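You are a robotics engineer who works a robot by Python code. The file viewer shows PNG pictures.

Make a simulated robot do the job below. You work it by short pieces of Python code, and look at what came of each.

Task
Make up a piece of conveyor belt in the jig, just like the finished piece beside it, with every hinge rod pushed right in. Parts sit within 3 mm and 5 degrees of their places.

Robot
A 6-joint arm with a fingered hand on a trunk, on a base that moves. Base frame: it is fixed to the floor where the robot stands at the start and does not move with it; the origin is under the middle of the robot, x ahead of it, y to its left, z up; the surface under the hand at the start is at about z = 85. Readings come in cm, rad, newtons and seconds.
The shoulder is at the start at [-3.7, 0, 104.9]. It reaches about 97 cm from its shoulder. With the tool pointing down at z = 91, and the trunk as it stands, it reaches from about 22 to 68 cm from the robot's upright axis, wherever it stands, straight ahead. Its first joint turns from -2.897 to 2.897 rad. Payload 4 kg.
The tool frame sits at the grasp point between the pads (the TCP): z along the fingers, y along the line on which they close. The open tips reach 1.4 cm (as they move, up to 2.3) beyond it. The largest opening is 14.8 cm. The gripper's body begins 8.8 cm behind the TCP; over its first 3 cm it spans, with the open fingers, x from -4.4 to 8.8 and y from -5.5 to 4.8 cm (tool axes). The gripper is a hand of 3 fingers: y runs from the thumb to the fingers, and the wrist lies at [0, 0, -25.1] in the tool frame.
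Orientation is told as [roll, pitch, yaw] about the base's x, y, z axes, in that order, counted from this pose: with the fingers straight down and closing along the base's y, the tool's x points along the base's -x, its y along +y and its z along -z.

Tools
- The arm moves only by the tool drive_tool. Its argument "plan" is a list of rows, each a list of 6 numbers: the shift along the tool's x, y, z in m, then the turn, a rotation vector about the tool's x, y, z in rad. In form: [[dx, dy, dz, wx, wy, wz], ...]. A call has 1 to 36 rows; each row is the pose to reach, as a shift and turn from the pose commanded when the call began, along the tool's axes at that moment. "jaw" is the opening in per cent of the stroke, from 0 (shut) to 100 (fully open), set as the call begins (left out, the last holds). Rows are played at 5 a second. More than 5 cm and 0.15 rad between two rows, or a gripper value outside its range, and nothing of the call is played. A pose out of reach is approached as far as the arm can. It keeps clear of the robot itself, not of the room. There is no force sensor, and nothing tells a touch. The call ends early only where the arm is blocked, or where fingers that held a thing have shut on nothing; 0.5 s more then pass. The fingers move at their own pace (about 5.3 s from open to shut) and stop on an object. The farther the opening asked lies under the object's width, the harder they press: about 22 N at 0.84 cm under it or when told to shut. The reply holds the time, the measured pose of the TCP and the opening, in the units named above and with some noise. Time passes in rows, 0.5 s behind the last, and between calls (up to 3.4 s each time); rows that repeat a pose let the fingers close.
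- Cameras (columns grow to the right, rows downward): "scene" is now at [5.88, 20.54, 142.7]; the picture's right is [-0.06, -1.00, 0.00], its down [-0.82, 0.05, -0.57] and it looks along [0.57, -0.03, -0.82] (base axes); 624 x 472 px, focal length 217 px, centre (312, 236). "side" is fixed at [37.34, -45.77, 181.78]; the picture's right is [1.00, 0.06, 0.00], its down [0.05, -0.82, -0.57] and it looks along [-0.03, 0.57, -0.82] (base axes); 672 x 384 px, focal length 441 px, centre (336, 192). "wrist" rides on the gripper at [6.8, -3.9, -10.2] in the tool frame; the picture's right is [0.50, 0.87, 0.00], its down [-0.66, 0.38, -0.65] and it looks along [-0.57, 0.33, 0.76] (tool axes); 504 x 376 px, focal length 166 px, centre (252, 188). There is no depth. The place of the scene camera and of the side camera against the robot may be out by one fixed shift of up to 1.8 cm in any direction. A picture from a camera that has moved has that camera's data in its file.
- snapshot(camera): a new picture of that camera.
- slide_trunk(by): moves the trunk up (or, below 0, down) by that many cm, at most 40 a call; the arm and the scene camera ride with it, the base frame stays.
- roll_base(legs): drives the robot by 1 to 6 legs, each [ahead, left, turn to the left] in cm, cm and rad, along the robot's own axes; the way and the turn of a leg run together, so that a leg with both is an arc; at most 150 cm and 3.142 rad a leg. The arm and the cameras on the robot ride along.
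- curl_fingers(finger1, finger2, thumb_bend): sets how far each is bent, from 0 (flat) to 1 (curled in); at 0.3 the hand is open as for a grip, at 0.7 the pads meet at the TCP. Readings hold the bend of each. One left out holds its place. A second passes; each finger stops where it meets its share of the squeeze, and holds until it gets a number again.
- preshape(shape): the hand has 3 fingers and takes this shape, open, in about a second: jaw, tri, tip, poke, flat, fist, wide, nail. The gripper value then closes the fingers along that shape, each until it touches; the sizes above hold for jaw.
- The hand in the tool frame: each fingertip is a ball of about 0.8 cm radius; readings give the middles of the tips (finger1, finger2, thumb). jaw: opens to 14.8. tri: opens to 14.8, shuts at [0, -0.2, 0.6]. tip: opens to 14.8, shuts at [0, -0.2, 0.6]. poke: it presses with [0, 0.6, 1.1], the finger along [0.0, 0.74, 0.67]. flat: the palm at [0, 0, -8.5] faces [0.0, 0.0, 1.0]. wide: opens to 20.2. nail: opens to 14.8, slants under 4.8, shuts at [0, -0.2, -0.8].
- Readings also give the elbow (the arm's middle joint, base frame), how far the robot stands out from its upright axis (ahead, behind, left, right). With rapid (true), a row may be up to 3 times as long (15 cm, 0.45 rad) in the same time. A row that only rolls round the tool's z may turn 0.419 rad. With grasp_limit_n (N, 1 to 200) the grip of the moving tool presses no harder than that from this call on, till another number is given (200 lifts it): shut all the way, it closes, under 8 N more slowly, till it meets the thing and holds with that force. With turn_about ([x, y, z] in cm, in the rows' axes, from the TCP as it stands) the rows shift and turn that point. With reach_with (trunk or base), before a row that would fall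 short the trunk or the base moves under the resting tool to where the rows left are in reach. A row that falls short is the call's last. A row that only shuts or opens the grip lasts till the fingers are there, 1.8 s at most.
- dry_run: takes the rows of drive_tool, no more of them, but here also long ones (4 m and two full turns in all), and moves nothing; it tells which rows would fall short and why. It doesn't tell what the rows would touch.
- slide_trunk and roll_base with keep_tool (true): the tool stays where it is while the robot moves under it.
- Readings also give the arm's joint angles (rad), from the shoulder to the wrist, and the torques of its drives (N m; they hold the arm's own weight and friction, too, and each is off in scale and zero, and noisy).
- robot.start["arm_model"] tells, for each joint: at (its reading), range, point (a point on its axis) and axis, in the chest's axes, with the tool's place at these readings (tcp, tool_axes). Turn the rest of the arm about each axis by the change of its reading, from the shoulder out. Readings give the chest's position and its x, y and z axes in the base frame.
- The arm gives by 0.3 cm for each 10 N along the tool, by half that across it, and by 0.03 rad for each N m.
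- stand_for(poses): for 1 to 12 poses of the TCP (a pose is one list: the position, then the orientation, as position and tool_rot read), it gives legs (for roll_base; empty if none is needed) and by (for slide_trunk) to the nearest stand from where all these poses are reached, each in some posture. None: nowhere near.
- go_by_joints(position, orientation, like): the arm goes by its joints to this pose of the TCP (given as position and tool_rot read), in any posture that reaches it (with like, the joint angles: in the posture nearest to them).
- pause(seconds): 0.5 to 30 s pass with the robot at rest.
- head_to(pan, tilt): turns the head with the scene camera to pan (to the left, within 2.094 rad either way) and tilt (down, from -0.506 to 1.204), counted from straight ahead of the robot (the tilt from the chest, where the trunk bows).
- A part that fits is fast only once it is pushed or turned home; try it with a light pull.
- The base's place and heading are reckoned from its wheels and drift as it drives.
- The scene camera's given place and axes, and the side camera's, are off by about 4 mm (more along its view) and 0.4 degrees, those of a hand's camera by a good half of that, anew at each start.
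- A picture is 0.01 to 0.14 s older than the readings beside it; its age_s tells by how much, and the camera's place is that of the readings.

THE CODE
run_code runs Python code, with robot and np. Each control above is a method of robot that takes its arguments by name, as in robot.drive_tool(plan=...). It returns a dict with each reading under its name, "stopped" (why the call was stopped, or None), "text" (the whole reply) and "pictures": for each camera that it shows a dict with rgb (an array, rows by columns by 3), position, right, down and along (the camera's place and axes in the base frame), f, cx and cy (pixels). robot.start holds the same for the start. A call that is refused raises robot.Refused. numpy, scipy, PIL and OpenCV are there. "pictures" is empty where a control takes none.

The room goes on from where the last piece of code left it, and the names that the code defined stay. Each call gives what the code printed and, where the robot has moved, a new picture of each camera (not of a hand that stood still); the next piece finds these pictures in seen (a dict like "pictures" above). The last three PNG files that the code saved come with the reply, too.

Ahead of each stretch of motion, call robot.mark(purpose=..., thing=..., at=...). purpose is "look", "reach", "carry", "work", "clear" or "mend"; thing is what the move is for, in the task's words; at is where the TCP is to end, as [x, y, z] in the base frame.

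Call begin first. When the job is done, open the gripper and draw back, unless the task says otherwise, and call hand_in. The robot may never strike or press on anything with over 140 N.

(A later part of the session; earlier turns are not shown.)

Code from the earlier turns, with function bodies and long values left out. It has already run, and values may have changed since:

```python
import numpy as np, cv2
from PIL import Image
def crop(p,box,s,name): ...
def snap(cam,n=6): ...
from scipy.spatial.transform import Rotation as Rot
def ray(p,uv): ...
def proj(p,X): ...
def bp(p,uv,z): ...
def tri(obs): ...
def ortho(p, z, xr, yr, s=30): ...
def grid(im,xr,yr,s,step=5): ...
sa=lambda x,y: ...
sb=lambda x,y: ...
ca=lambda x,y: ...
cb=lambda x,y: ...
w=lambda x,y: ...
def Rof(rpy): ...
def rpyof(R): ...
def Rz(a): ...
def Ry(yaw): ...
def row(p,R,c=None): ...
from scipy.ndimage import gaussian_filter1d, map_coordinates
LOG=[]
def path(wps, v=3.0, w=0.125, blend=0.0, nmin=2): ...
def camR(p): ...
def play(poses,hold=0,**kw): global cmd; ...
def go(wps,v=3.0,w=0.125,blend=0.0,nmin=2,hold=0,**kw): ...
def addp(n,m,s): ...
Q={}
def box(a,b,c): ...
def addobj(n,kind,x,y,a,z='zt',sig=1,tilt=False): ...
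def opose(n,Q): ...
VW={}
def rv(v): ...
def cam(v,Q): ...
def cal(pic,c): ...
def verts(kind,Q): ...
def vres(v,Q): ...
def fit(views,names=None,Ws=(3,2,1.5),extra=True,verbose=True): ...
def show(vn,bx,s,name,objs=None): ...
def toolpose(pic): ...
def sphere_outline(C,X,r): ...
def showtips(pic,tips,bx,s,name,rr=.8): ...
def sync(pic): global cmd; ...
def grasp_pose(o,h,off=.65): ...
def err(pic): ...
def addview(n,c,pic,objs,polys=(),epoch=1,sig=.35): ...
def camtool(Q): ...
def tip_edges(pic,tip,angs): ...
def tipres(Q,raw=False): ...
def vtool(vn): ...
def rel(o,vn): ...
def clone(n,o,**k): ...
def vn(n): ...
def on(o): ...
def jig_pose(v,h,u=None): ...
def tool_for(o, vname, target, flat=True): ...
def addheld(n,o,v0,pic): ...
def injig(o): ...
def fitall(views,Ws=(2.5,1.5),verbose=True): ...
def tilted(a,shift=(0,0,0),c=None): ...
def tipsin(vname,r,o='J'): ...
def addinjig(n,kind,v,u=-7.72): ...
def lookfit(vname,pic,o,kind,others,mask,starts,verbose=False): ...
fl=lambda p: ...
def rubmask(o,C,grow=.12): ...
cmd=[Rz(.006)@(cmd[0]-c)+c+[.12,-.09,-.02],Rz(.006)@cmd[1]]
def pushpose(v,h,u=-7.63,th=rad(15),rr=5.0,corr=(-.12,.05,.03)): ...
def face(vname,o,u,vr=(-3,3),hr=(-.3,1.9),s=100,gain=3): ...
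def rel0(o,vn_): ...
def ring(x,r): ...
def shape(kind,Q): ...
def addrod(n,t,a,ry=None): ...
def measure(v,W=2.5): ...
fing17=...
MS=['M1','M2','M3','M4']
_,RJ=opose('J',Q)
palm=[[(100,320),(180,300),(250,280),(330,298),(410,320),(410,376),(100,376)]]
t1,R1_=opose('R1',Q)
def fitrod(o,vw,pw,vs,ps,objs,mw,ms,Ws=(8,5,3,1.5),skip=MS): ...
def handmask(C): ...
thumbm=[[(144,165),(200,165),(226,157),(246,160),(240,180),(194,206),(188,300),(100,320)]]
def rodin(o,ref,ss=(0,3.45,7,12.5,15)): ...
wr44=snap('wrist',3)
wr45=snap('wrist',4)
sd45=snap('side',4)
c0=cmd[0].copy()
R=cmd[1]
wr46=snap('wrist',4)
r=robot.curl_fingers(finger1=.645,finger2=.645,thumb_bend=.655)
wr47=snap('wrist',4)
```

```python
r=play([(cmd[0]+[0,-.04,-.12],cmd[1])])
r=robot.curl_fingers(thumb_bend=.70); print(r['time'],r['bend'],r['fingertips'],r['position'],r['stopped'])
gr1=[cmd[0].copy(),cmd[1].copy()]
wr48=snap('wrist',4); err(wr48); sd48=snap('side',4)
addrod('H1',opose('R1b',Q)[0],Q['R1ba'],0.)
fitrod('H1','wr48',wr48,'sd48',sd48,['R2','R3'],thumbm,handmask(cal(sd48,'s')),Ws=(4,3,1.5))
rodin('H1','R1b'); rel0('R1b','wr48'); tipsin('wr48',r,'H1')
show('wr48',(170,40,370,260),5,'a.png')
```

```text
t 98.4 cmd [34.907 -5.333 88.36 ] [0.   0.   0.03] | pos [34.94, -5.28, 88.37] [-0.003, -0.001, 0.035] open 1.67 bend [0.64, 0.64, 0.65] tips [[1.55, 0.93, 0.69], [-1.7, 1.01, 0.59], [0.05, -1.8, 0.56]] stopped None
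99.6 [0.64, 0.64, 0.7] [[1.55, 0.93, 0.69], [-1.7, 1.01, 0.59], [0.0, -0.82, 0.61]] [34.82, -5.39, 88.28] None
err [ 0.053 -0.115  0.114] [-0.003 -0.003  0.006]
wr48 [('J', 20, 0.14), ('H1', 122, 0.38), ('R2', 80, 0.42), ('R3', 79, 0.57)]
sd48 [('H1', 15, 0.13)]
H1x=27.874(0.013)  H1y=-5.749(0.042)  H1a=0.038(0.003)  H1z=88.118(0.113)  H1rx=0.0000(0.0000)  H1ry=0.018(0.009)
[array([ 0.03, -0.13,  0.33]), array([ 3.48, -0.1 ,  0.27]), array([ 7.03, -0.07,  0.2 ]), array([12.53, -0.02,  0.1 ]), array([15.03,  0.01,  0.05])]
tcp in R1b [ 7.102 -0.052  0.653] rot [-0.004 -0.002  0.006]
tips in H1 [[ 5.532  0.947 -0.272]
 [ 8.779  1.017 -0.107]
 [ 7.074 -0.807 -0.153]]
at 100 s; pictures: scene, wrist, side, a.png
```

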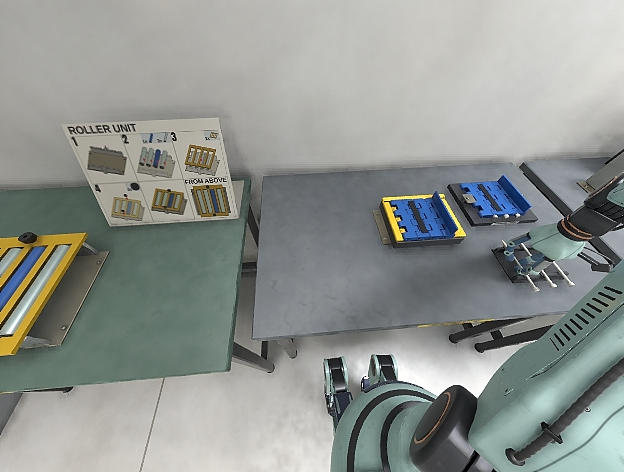

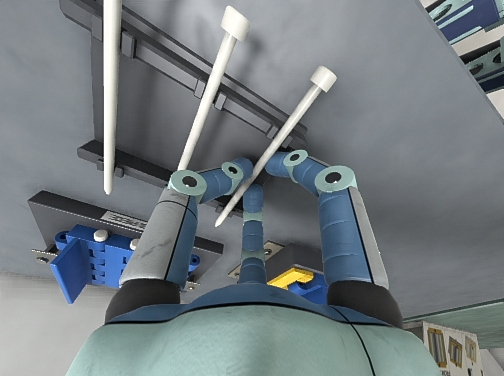

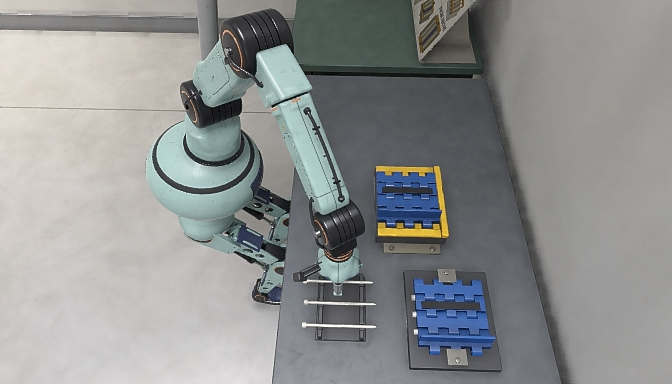

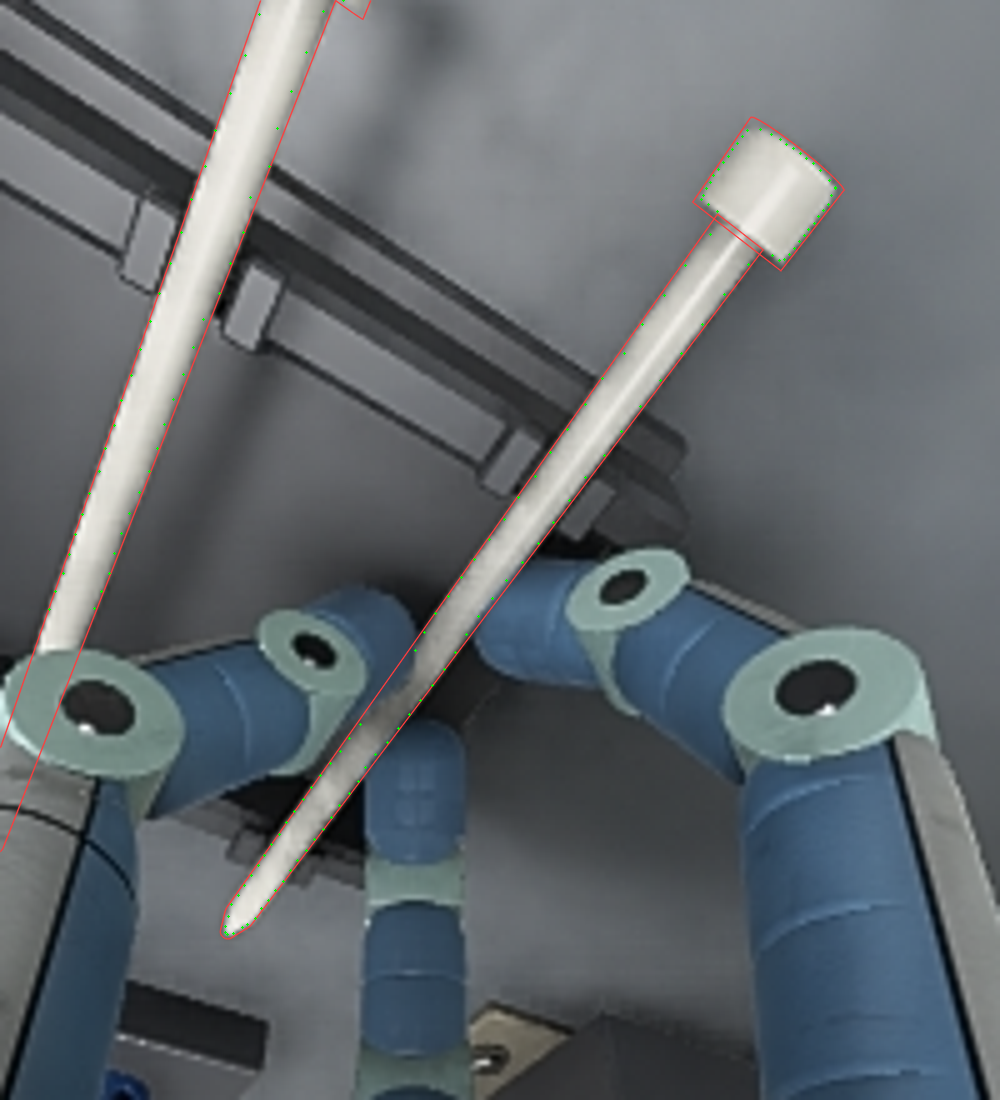

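```python
def rod_goal(v,tipu,h=.75): return jig_pose(v,h,tipu-Q['rL'])
addrod('H1f',opose('R1b',Q)[0],Q['R1ba']); VW['wr48']['objs'][0]='H1f'
fit(['wr48'],vn('wr48')+on('H1f'),Ws=(2,1.5),extra=False)
g=tool_for('H1f','wr48',rod_goal(3.93,-15.9)); print(g[0])
robot.mark(purpose='carry',thing='first hinge rod',at=fl(g[0]))
r=play([(cmd[0]+d,cmd[1]) for d in ([0,0,.4],[0,0,1.1])])
wr49=snap('wrist',3)
def rodshift(pa,pb,o,vname):
    C=cam(VW[vname],Q); t,R=opose(o,Q); out=[]
    for s in (-.4,2,4,11,13,14.3):
        uv=proj(C,t+R[:,0]*s)-.5; out.append([int(map_coordinates(p['rgb'][...,0],[[uv[1]],[uv[0]]],order=1)[0]) for p in (pa,pb)])
    print(out); return min(b for a,b in out)>165
if rodshift(wr48,wr49,'H1f','wr48'):
    r=go([(cmd[0]+[-.7,3,1.2],g[1]),(g[0]+[-.5,-2,.3],g[1]),g],v=2.5,blend=.6)
    wr50=snap('wrist'); err(wr50); sd50=snap('side'); sc50=snap('scene')
    crop(wr50,(170,40,370,290),5,'a.png'); crop(sd50,(290,140,420,240),10,'b.png'); crop(sc50,(380,200,500,310),10,'c.png')
```

```text
wr48 [('J', 20, 0.13), ('H1f', 123, 0.45), ('R2', 80, 0.42), ('R3', 79, 0.59)]
H1fx=27.844(0.010)  H1fy=-5.629(0.013)  H1fa=0.032(0.002)
[34.776 20.547 90.322]
t 100.5 cmd [34.907 -5.333 89.46 ] [0.   0.   0.03] | pos [34.87, -5.34, 89.48] [-0.003, -0.001, 0.035] open 1.03 bend [0.64, 0.63, 0.69] tips [[1.55, 0.93, 0.69], [-1.77, 0.99, 0.6], [0.03, -1.0, 0.61]] stopped None
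[[232, 232], [227, 213], [218, 222], [181, 200], [224, 227], [229, 234]]
t 103.6 cmd [34.776 20.547 90.322] [0.    0.    0.029] | pos [34.74, 20.52, 90.35] [0.001, -0.003, 0.026] open 0.99 bend [0.64, 0.63, 0.7] tips [[1.63, 0.95, 0.65], [-1.77, 0.99, 0.6], [-0.06, -0.86, 0.64]] stopped None
err [ 0.01   0.029 -0.047] [ 0.    -0.004 -0.004]
at 104 s; pictures: scene, wrist, side, a.png, b.png, c.png
```

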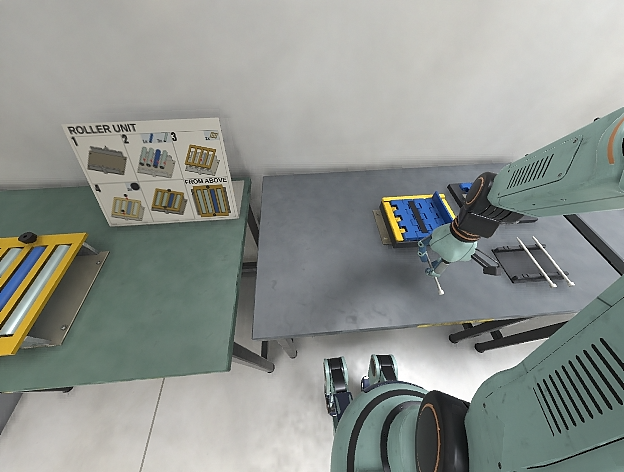

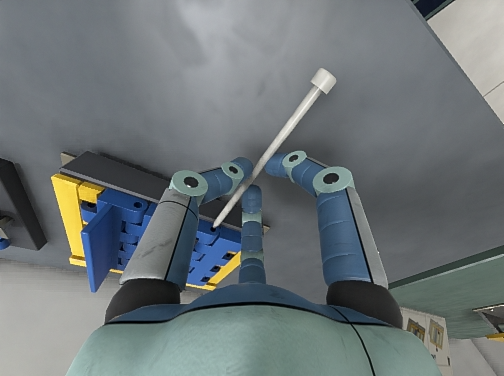

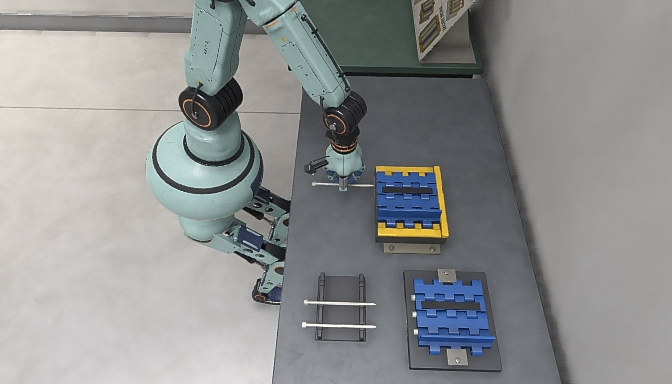

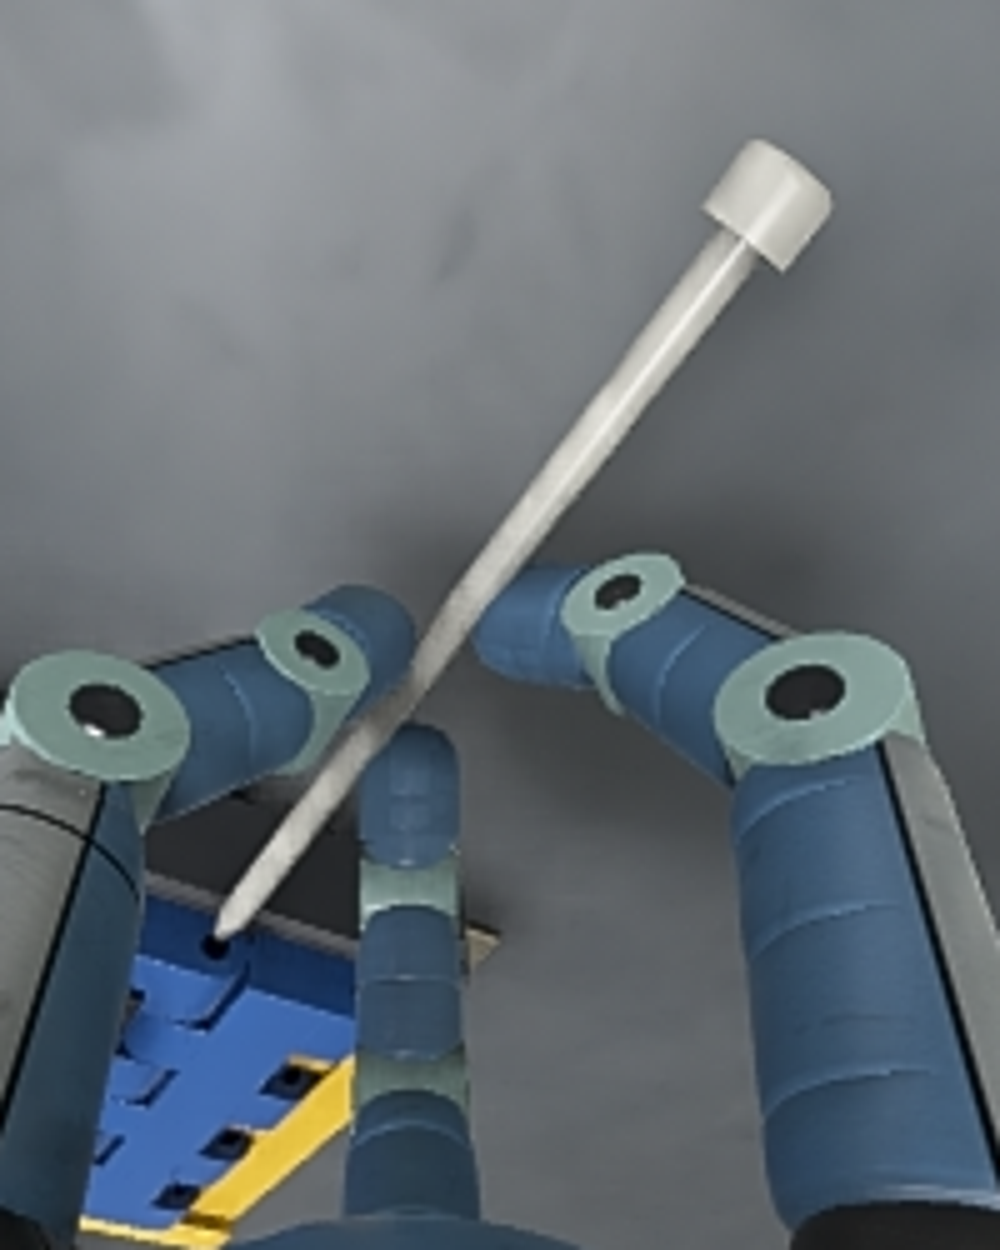

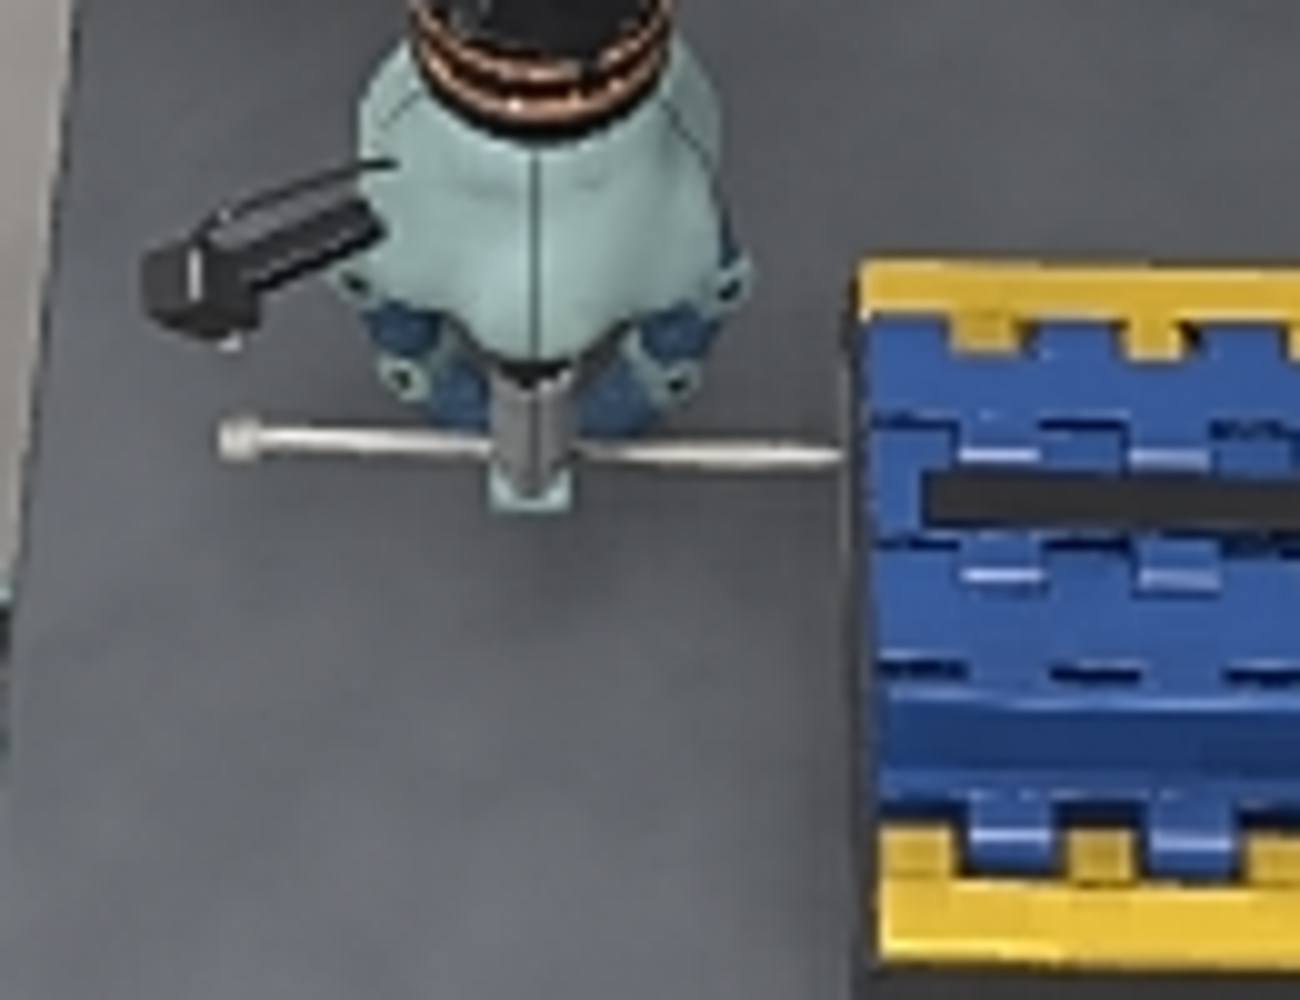

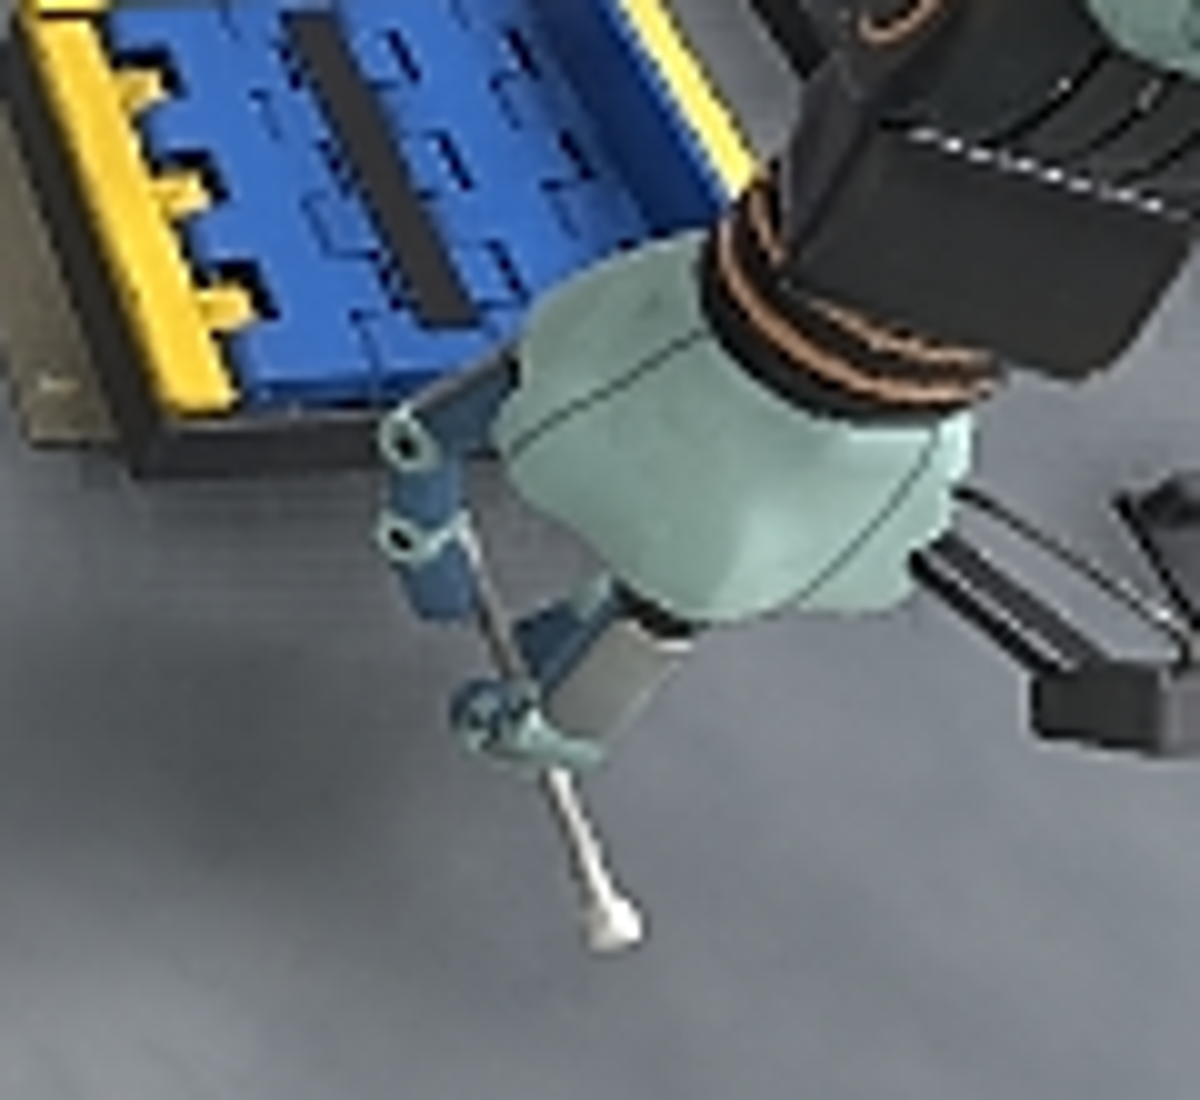

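```python
def rodjig(o,ss=(0,7,15.05)):
    tj,Rj=opose('J',Q); th,Rh=opose(o,Q); print(o,'in jig',[np.round(Rj.T@(th+Rh[:,0]*s-tj),2) for s in ss],'dir',Rj.T@Rh[:,0])
    return Rj.T@(th+Rh[:,0]*Q['rL']-tj),Rj.T@Rh[:,0]
thumbC=[[(166,176),(180,168),(200,170),(222,160),(242,154),(256,163),(252,178),(236,196),(203,208),(198,240),(186,300),(100,320),(130,250)],[(240,182),(266,182),(268,290),(238,290)],[(263,152),(282,147),(306,145),(360,164),(402,320),(322,300),(315,199),(264,178)]]
def sidemask(C):
    t,R=cmd; return [cv2.convexHull(proj(C,box((-1.6,1.6),(-5,0),(-8,1))@R.T+t).astype(np.float32))[:,0],cv2.convexHull(proj(C,box((-5.5,5.5),(-3,5),(-25,-3))@R.T+t).astype(np.float32))[:,0]]
def scenemask(C):
    t,R=cmd; return [cv2.convexHull(proj(C,np.r_[box((-3,3),(-2,2),(1,)),box((-5.5,5.5),(-5,4),(-4,-30))]@R.T+t).astype(np.float32))[:,0]]
def measure_rod(k,o,pw,ps,pc,v,tipu,Ws=(4,3,1.5)):
    addrod(o,rod_goal(v,tipu)[0],Q['Ja'],0.)
    addview(f'wr{k}','w',pw,[o]+MS+['J'],thumbC+palm+rubmask('M2',cal(pw,'w'),.25))
    addview(f'sd{k}','s',ps,[o],sidemask(cal(ps,'s')))
    addview(f'sc{k}','c',pc,[o]+MS+['J'],scenemask(cal(pc,'c')))
    fit([f'wr{k}',f'sd{k}',f'sc{k}'],vn(f'wr{k}')+vn(f'sc{k}')+on(o),Ws=Ws,extra=False)
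    rel0(o,f'wr{k}'); return rodjig(o)
tip,dr=measure_rod(50,'H1',wr50,sd50,sc50,3.93,-15.9)
def endface(vname,s=80,gain=2.2):
    C=cam(VW[vname],Q); t,R=opose('J',Q); vs=9-(np.arange(18*s)+.5)/s; hs=2.5-(np.arange(int(3.5*s))+.5)/s
    V,H=np.meshgrid(vs,hs); uv=proj(C,np.stack([np.full_like(V,-15.21),V,H],-1)@R.T+t).astype(np.float32)-.5
    im=np.clip(cv2.remap(np.float32(C['rgb']),uv[...,0],uv[...,1],cv2.INTER_CUBIC)*gain,0,255).astype(np.uint8)
    for v in (7.705,3.935,.105,-3.745): cv2.circle(im,(int((9-v)*s),int(1.75*s)),int(.35*s),(255,0,0),1)
    for h in (0,1.5): cv2.line(im,(0,int((2.5-h)*s)),(18*s,int((2.5-h)*s)),(255,0,0),1)
    return im
Image.fromarray(endface('wr50')).save('a.png'); show('wr50',(40,50,350,300),5,'b.png')
print(vtool('wr50')[0]-cmd[0])
```

```text
wr50 [('M1', 24, 0.25), ('M2', 4, 0.09), ('M3', 2, 0.49), ('M4', 80, 0.52), ('J', 92, 0.52), ('H1', 96, 0.47)]
sd50 [('H1', 26, 0.51)]
sc50 [('M1', 16, 0.43), ('M2', 3, 0.21), ('M3', 3, 0.38), ('M4', 10, 0.32), ('J', 49, 0.16), ('H1', 24, 0.45)]
H1x=27.752(0.022)  H1y=20.530(0.024)  H1a=0.000(0.002)  H1z=89.623(0.044)  H1rx=-0.0000(0.0000)  H1ry=-0.022(0.004)
tcp in H1 [ 7.044 -0.04   0.638] rot [0.002 0.018 0.025]
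H1 in jig [array([-30.91,   4.2 ,   0.62]), array([-23.92,   3.99,   0.78]), array([-15.87,   3.74,   0.96])] dir [ 0.999 -0.031  0.022]
[ 0.004 -0.054  0.095]
at 104 s; pictures: a.png, b.png
```

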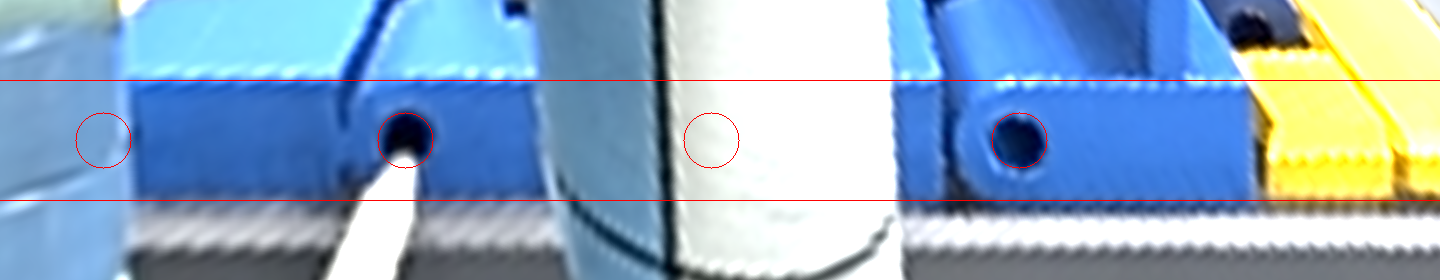

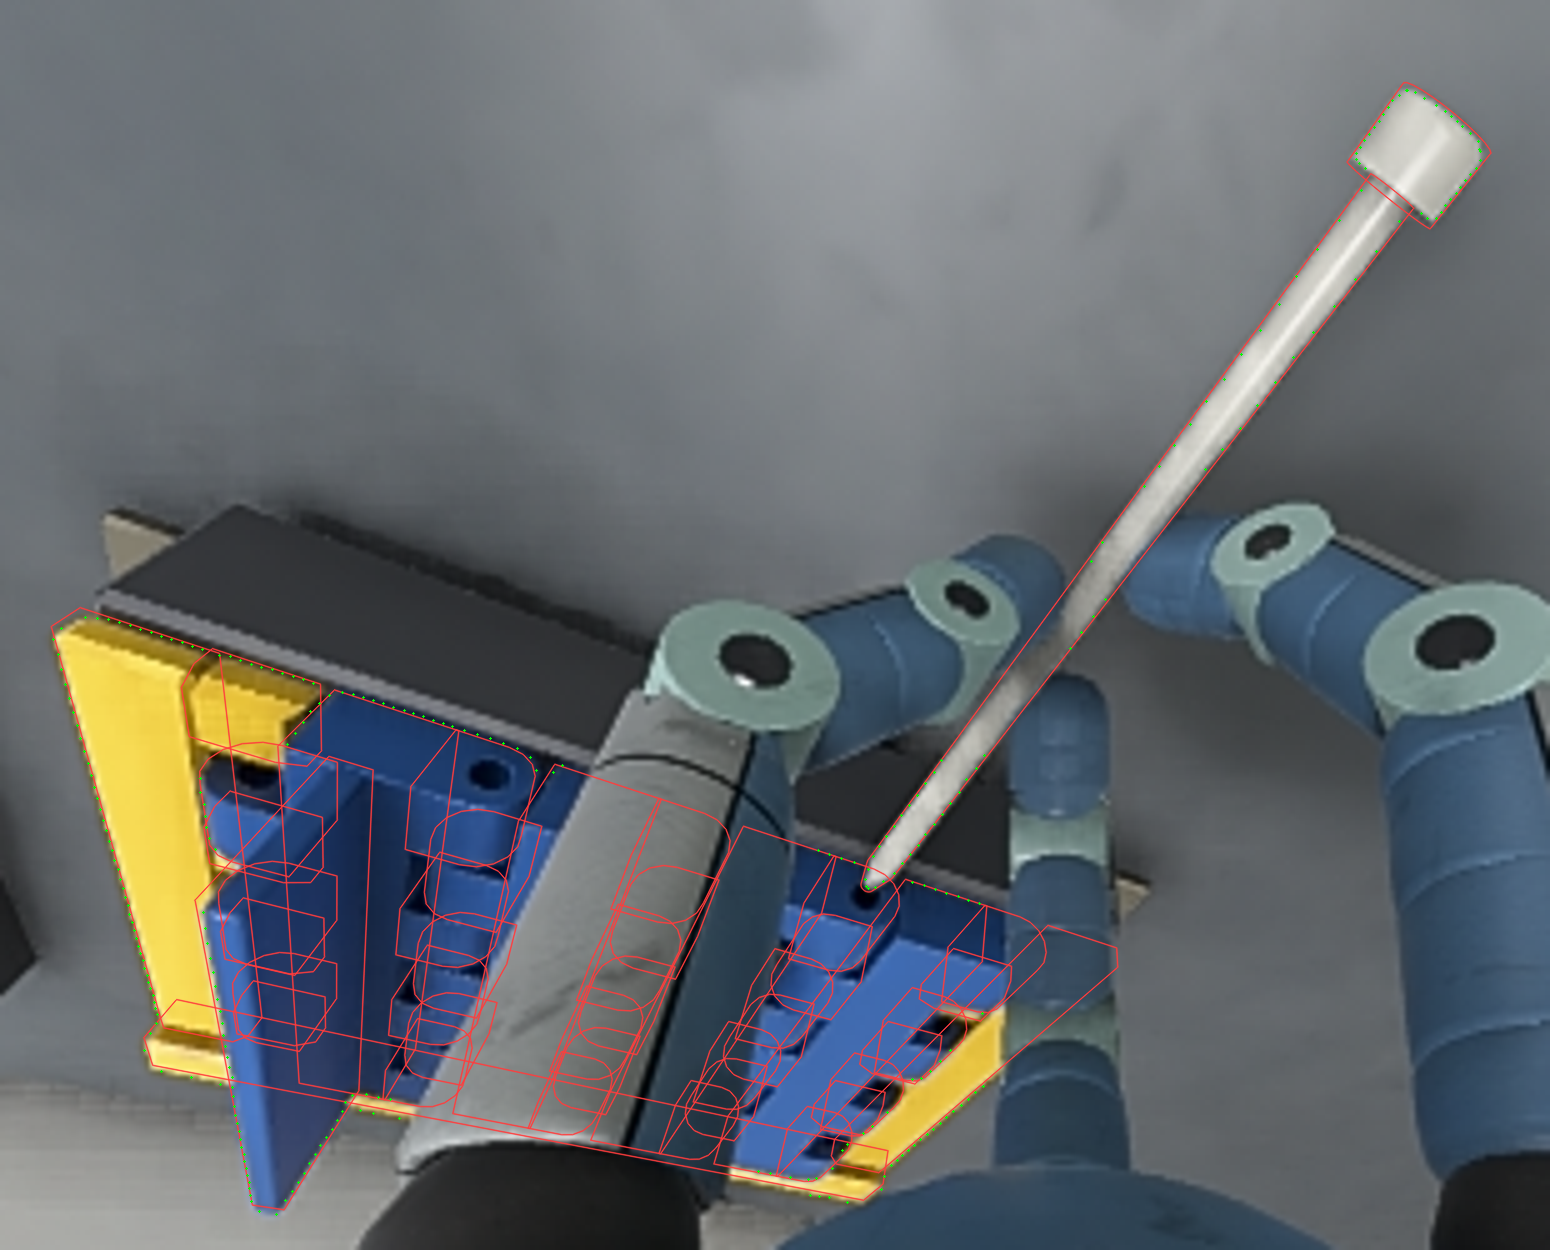

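```python
def rod_tool(o,vname,v,tipu,h=.76,frac=1.):
    t,R=vtool(vname); to,Ro=opose(o,Q); tipw=to+Ro[:,0]*Q['rL']
    D=Rot.from_rotvec(frac*np.cross(Ro[:,0],RJ[:,0])).as_matrix()
    return cmd[0]+jig_pose(v,h,tipu)[0]+D@(t-tipw)-t, D@cmd[1]
g=rod_tool('H1','wr50',3.93,-15.45,.78,.9); print(g[0]-cmd[0],rpyof(g[1]))
robot.mark(purpose='work',thing='first hinge rod',at=fl(g[0]+RJ[:,0]*5))
r=go([g],v=.3)
wr51=snap('wrist'); err(wr51); sd51=snap('side'); sc51=snap('scene')
tip,dr=measure_rod(51,'H1',wr51,sd51,sc51,3.93,-15.45)
Image.fromarray(endface('wr51')).save('a.png'); show('sd51',(300,165,400,205),14,'b.png'); show('sc51',(405,230,465,305),14,'c.png')
```

```text
[ 0.422 -0.017 -0.017] [0.    0.02  0.057]
t 104.6 cmd [35.199 20.53  90.306] [0.    0.02  0.057] | pos [35.11, 20.57, 90.32] [0.004, 0.019, 0.057] open 0.99 bend [0.64, 0.63, 0.7] tips [[1.63, 0.95, 0.65], [-1.77, 0.99, 0.6], [-0.06, -0.86, 0.64]] stopped None
err [-0.069  0.01   0.03 ] [ 0.003 -0.003 -0.   ]
wr51 [('M1', 23, 0.18), ('M2', 4, 0.08), ('M3', 3, 0.46), ('M4', 87, 0.59), ('J', 104, 0.42), ('H1', 96, 0.45)]
sd51 [('H1', 24, 0.25)]
sc51 [('M1', 15, 0.45), ('M2', 3, 0.23), ('M3', 3, 0.43), ('M4', 8, 0.36), ('J', 46, 0.13), ('H1', 25, 0.27)]
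H1x=28.132(0.021)  H1y=20.335(0.023)  H1a=0.034(0.002)  H1z=89.705(0.041)  H1rx=-0.0000(0.0000)  H1ry=0.001(0.004)
tcp in H1 [ 7.04  -0.056  0.649] rot [0.005 0.017 0.023]
H1 in jig [array([-30.54,   3.99,   0.7 ]), array([-23.54,   4.01,   0.7 ]), array([-15.49,   4.03,   0.69])] dir [ 1.     0.003 -0.001]
at 105 s; pictures: scene, wrist, side, a.png, b.png, c.png
```

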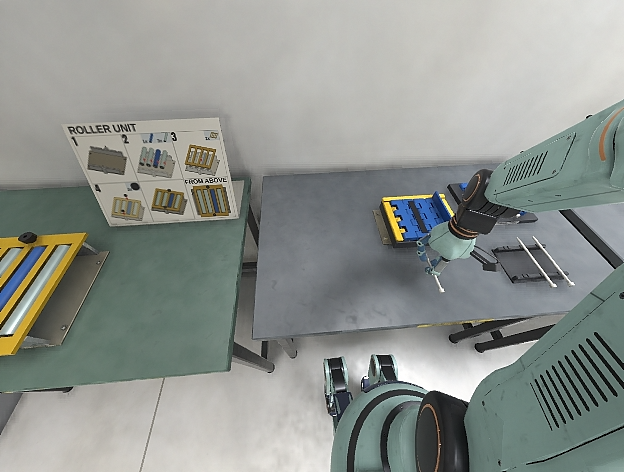

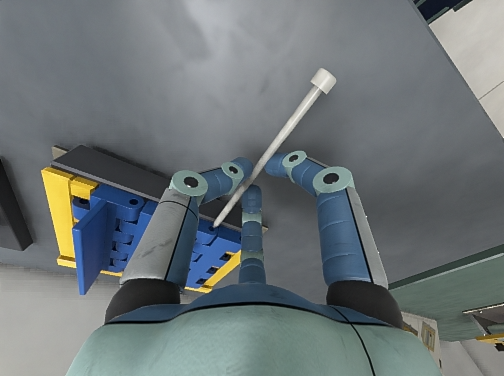

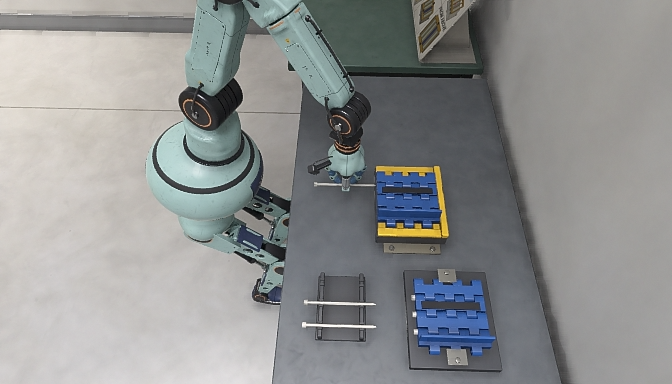

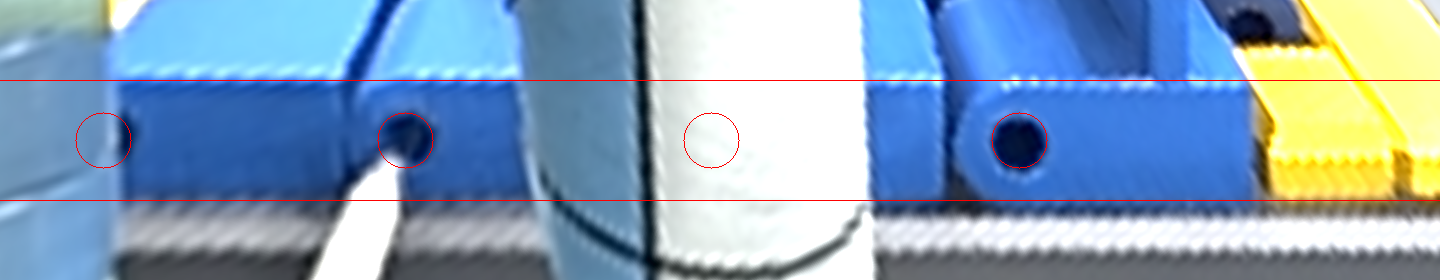

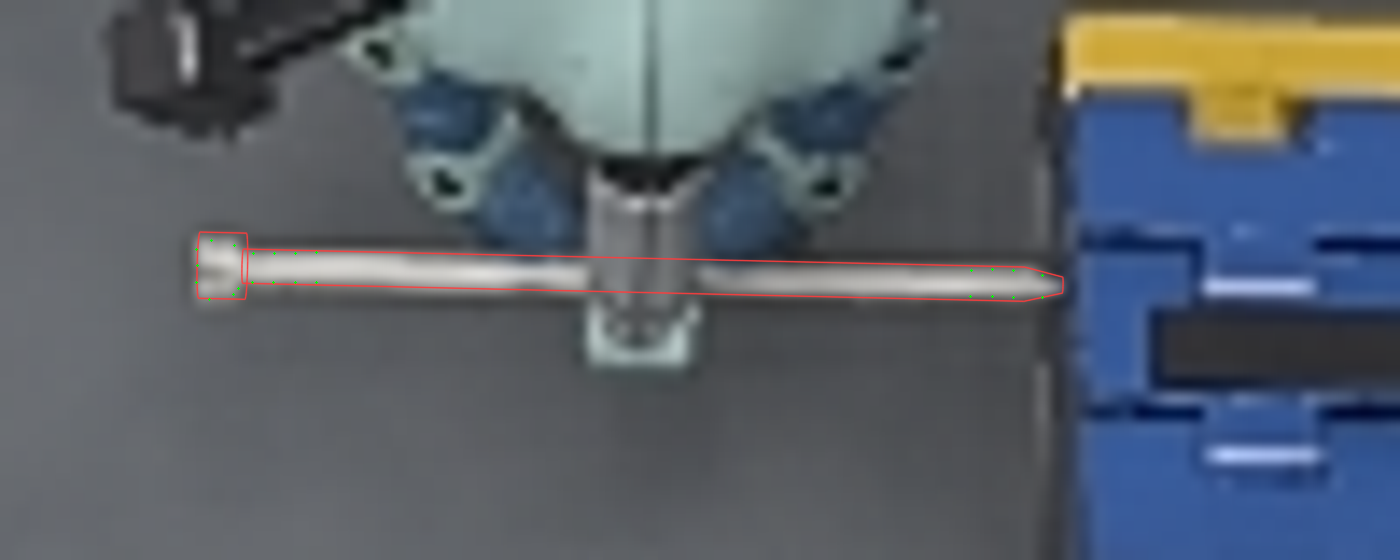

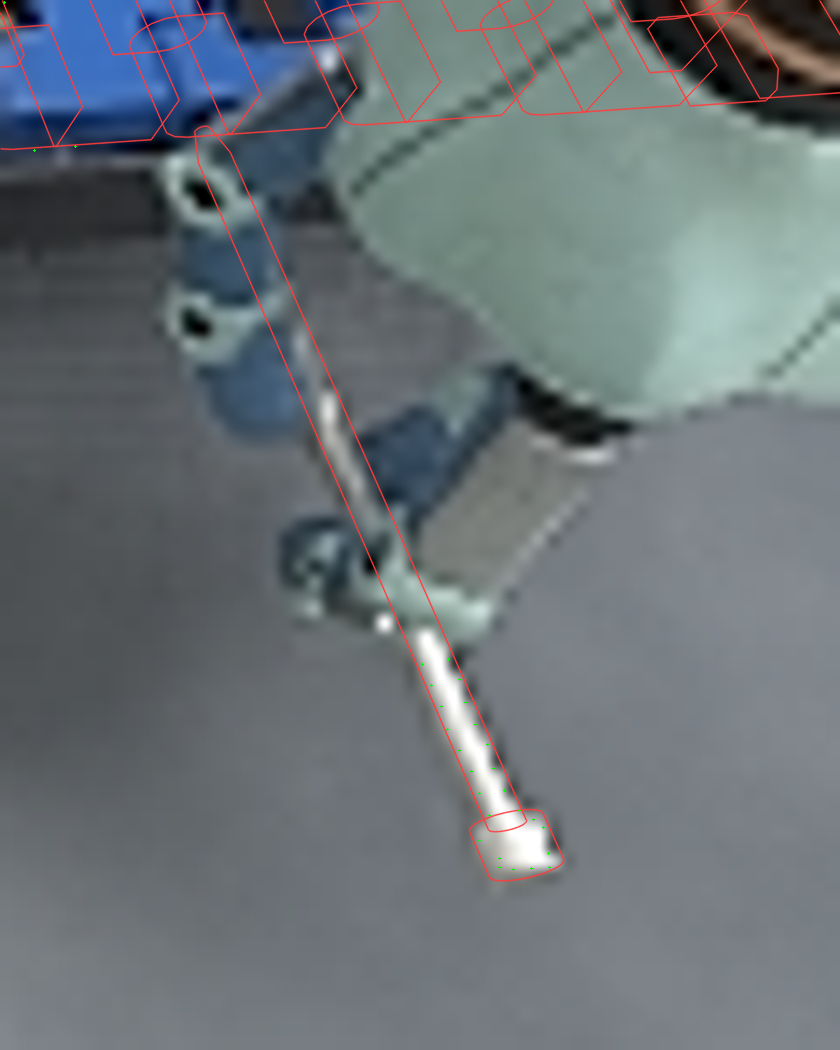

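```python
c0=cmd[0].copy(); R=cmd[1]
r=play([(c0+RJ@np.array(d),R) for d in ([.08,-.11,.08],[.3,-.11,.08],[.6,-.11,.08],[.95,-.1,.07],[1.3,-.1,.07])])
wr52=snap('wrist',4); err(wr52); sd52=snap('side',4); sc52=snap('scene',4); print(r['joint torques'],LOG[-2][1]['joint torques'])
tip,dr=measure_rod(52,'H1',wr52,sd52,sc52,3.93,-14.2)
Image.fromarray(endface('wr52')).save('a.png'); crop(wr52,(170,40,370,290),5,'b.png')
```

```text
t 105.9 cmd [36.501 20.47  90.376] [0.    0.02  0.057] | pos [36.46, 20.37, 90.39] [0.004, 0.019, 0.057] open 0.99 bend [0.64, 0.63, 0.7] tips [[1.63, 0.95, 0.65], [-1.77, 0.99, 0.6], [-0.06, -0.86, 0.64]] stopped None
err [-0.006  0.049  0.085] [ 0.004 -0.001 -0.001]
[0.91, -12.26, 0.13, -5.08, 0.09, -0.02, -0.03] [1.14, -11.7, 0.31, -5.24, 0.07, -0.04, 0.01]
wr52 [('M1', 21, 0.2), ('M2', 6, 0.15), ('M3', 3, 0.56), ('M4', 95, 0.65), ('J', 112, 0.43), ('H1', 85, 0.48)]
sd52 [('H1', 19, 0.38)]
sc52 [('M1', 15, 0.44), ('M2', 3, 0.27), ('M3', 3, 0.48), ('M4', 6, 0.4), ('J', 46, 0.12), ('H1', 22, 0.45)]
H1x=29.506(0.021)  H1y=20.249(0.024)  H1a=0.031(0.006)  H1z=89.804(0.046)  H1rx=-0.0000(0.0000)  H1ry=-0.002(0.014)
tcp in H1 [ 7.041 -0.049  0.623] rot [0.006 0.022 0.024]
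H1 in jig [array([-29.17,   3.87,   0.8 ]), array([-22.17,   3.87,   0.82]), array([-14.12,   3.87,   0.84])] dir [1.    0.    0.002]
at 106 s; pictures: scene, wrist, side, a.png, b.png
```

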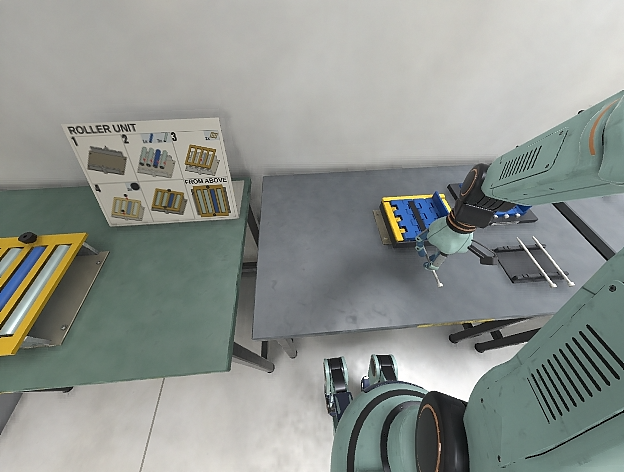

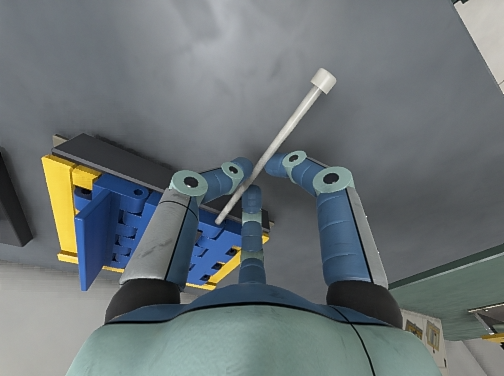

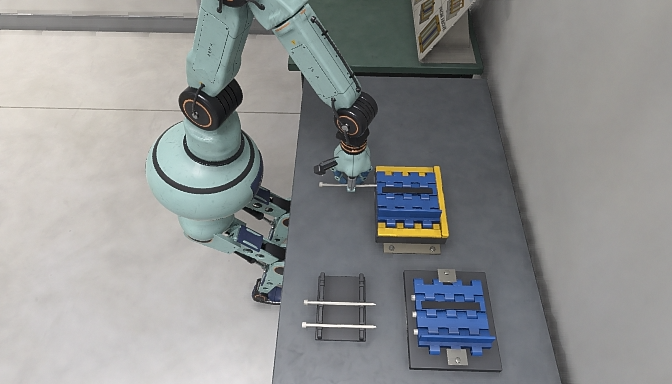

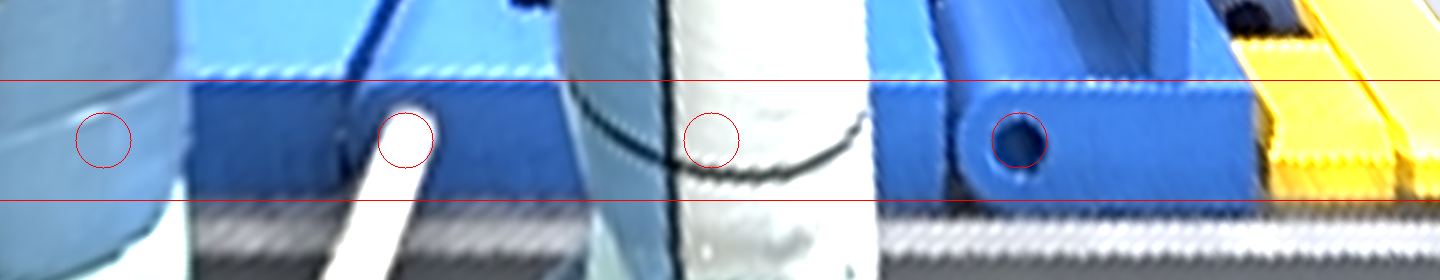

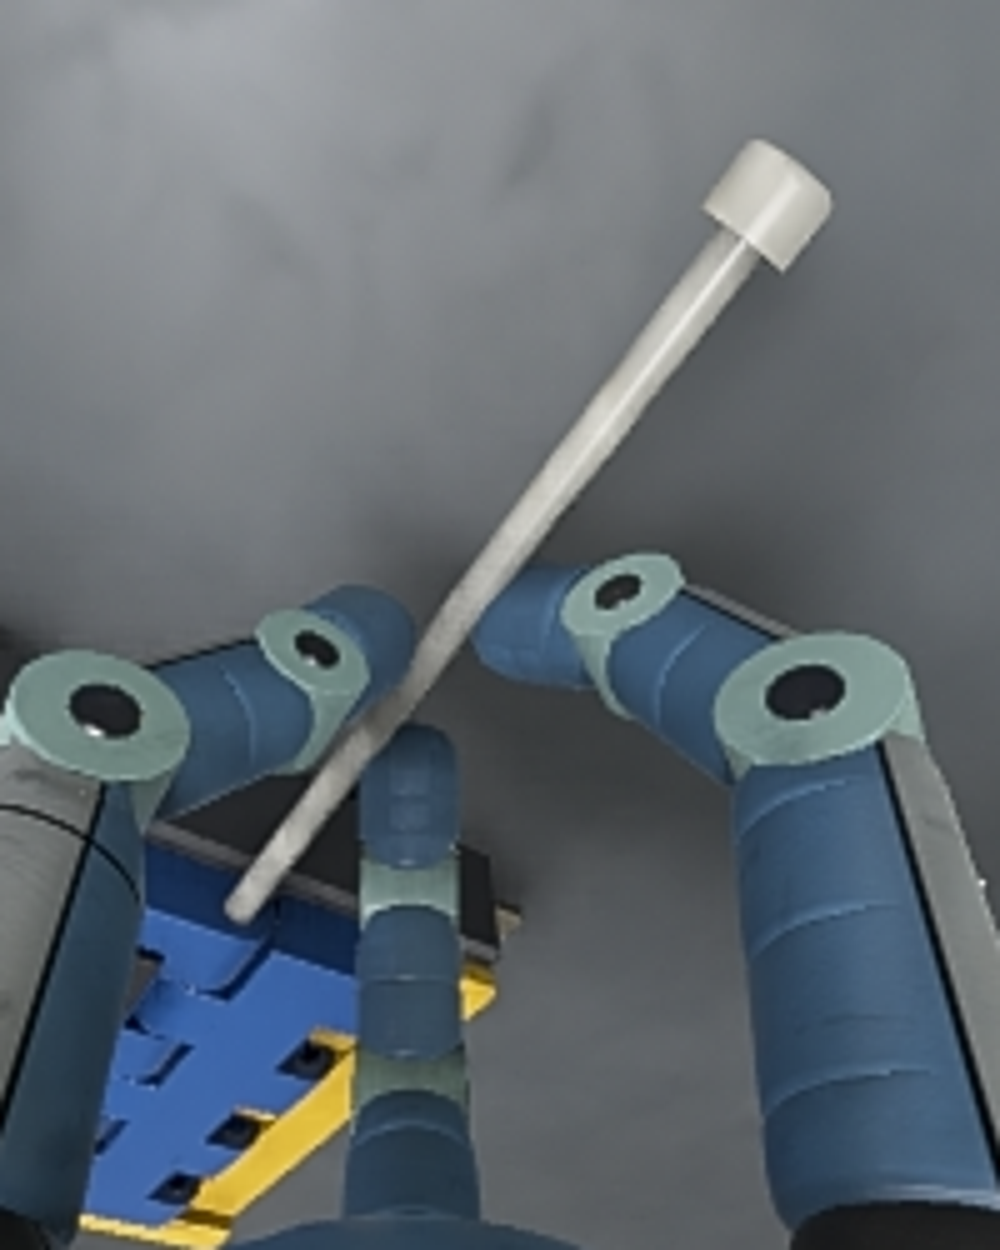

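```python
c0=cmd[0].copy(); R=cmd[1]
r=play([(c0+RJ@np.array([d,.03,-.06]),R) for d in (.4,.9,1.4,1.9,2.4,2.9,3.3)])
wr53=snap('wrist',4); err(wr53); sd53=snap('side',4); sc53=snap('scene',4); print(r['joint torques'],LOG[-2][1]['joint torques'])
tip,dr=measure_rod(53,'H1',wr53,sd53,sc53,3.9,-10.85)
Image.fromarray(endface('wr53')).save('a.png'); crop(wr53,(170,40,370,290),5,'b.png')
```

```text
t 107.8 cmd [39.799 20.602 90.316] [0.    0.02  0.057] | pos [39.61, 20.52, 90.28] [0.004, 0.018, 0.058] open 1.06 bend [0.64, 0.64, 0.7] tips [[1.63, 1.1, 0.56], [-1.63, 1.02, 0.6], [0.03, -0.89, 0.62]] stopped None
err [-0.074 -0.152  0.11 ] [ 0.005 -0.003  0.001]
[0.97, -13.67, 0.34, -5.78, 0.24, -0.28, -0.01] [0.91, -12.26, 0.13, -5.08, 0.09, -0.02, -0.03]
wr53 [('M1', 22, 0.34), ('M3', 6, 0.34), ('M4', 110, 0.47), ('J', 125, 0.64), ('H1', 70, 0.45)]
sd53 [('H1', 15, 0.48)]
sc53 [('M1', 15, 0.44), ('M2', 3, 0.32), ('M3', 3, 0.49), ('J', 43, 0.15), ('H1', 25, 0.32)]
H1x=32.662(0.018)  H1y=20.267(0.023)  H1a=0.047(0.007)  H1z=89.711(0.043)  H1rx=-0.0000(0.0000)  H1ry=0.019(0.016)
tcp in H1 [ 7.117 -0.116  0.809] rot [ 0.006 -0.002  0.012]
H1 in jig [array([-26.01,   3.79,   0.71]), array([-19.01,   3.9 ,   0.58]), array([-10.97,   4.03,   0.42])] dir [ 1.     0.016 -0.019]
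at 108 s; pictures: scene, wrist, side, a.png, b.png
```

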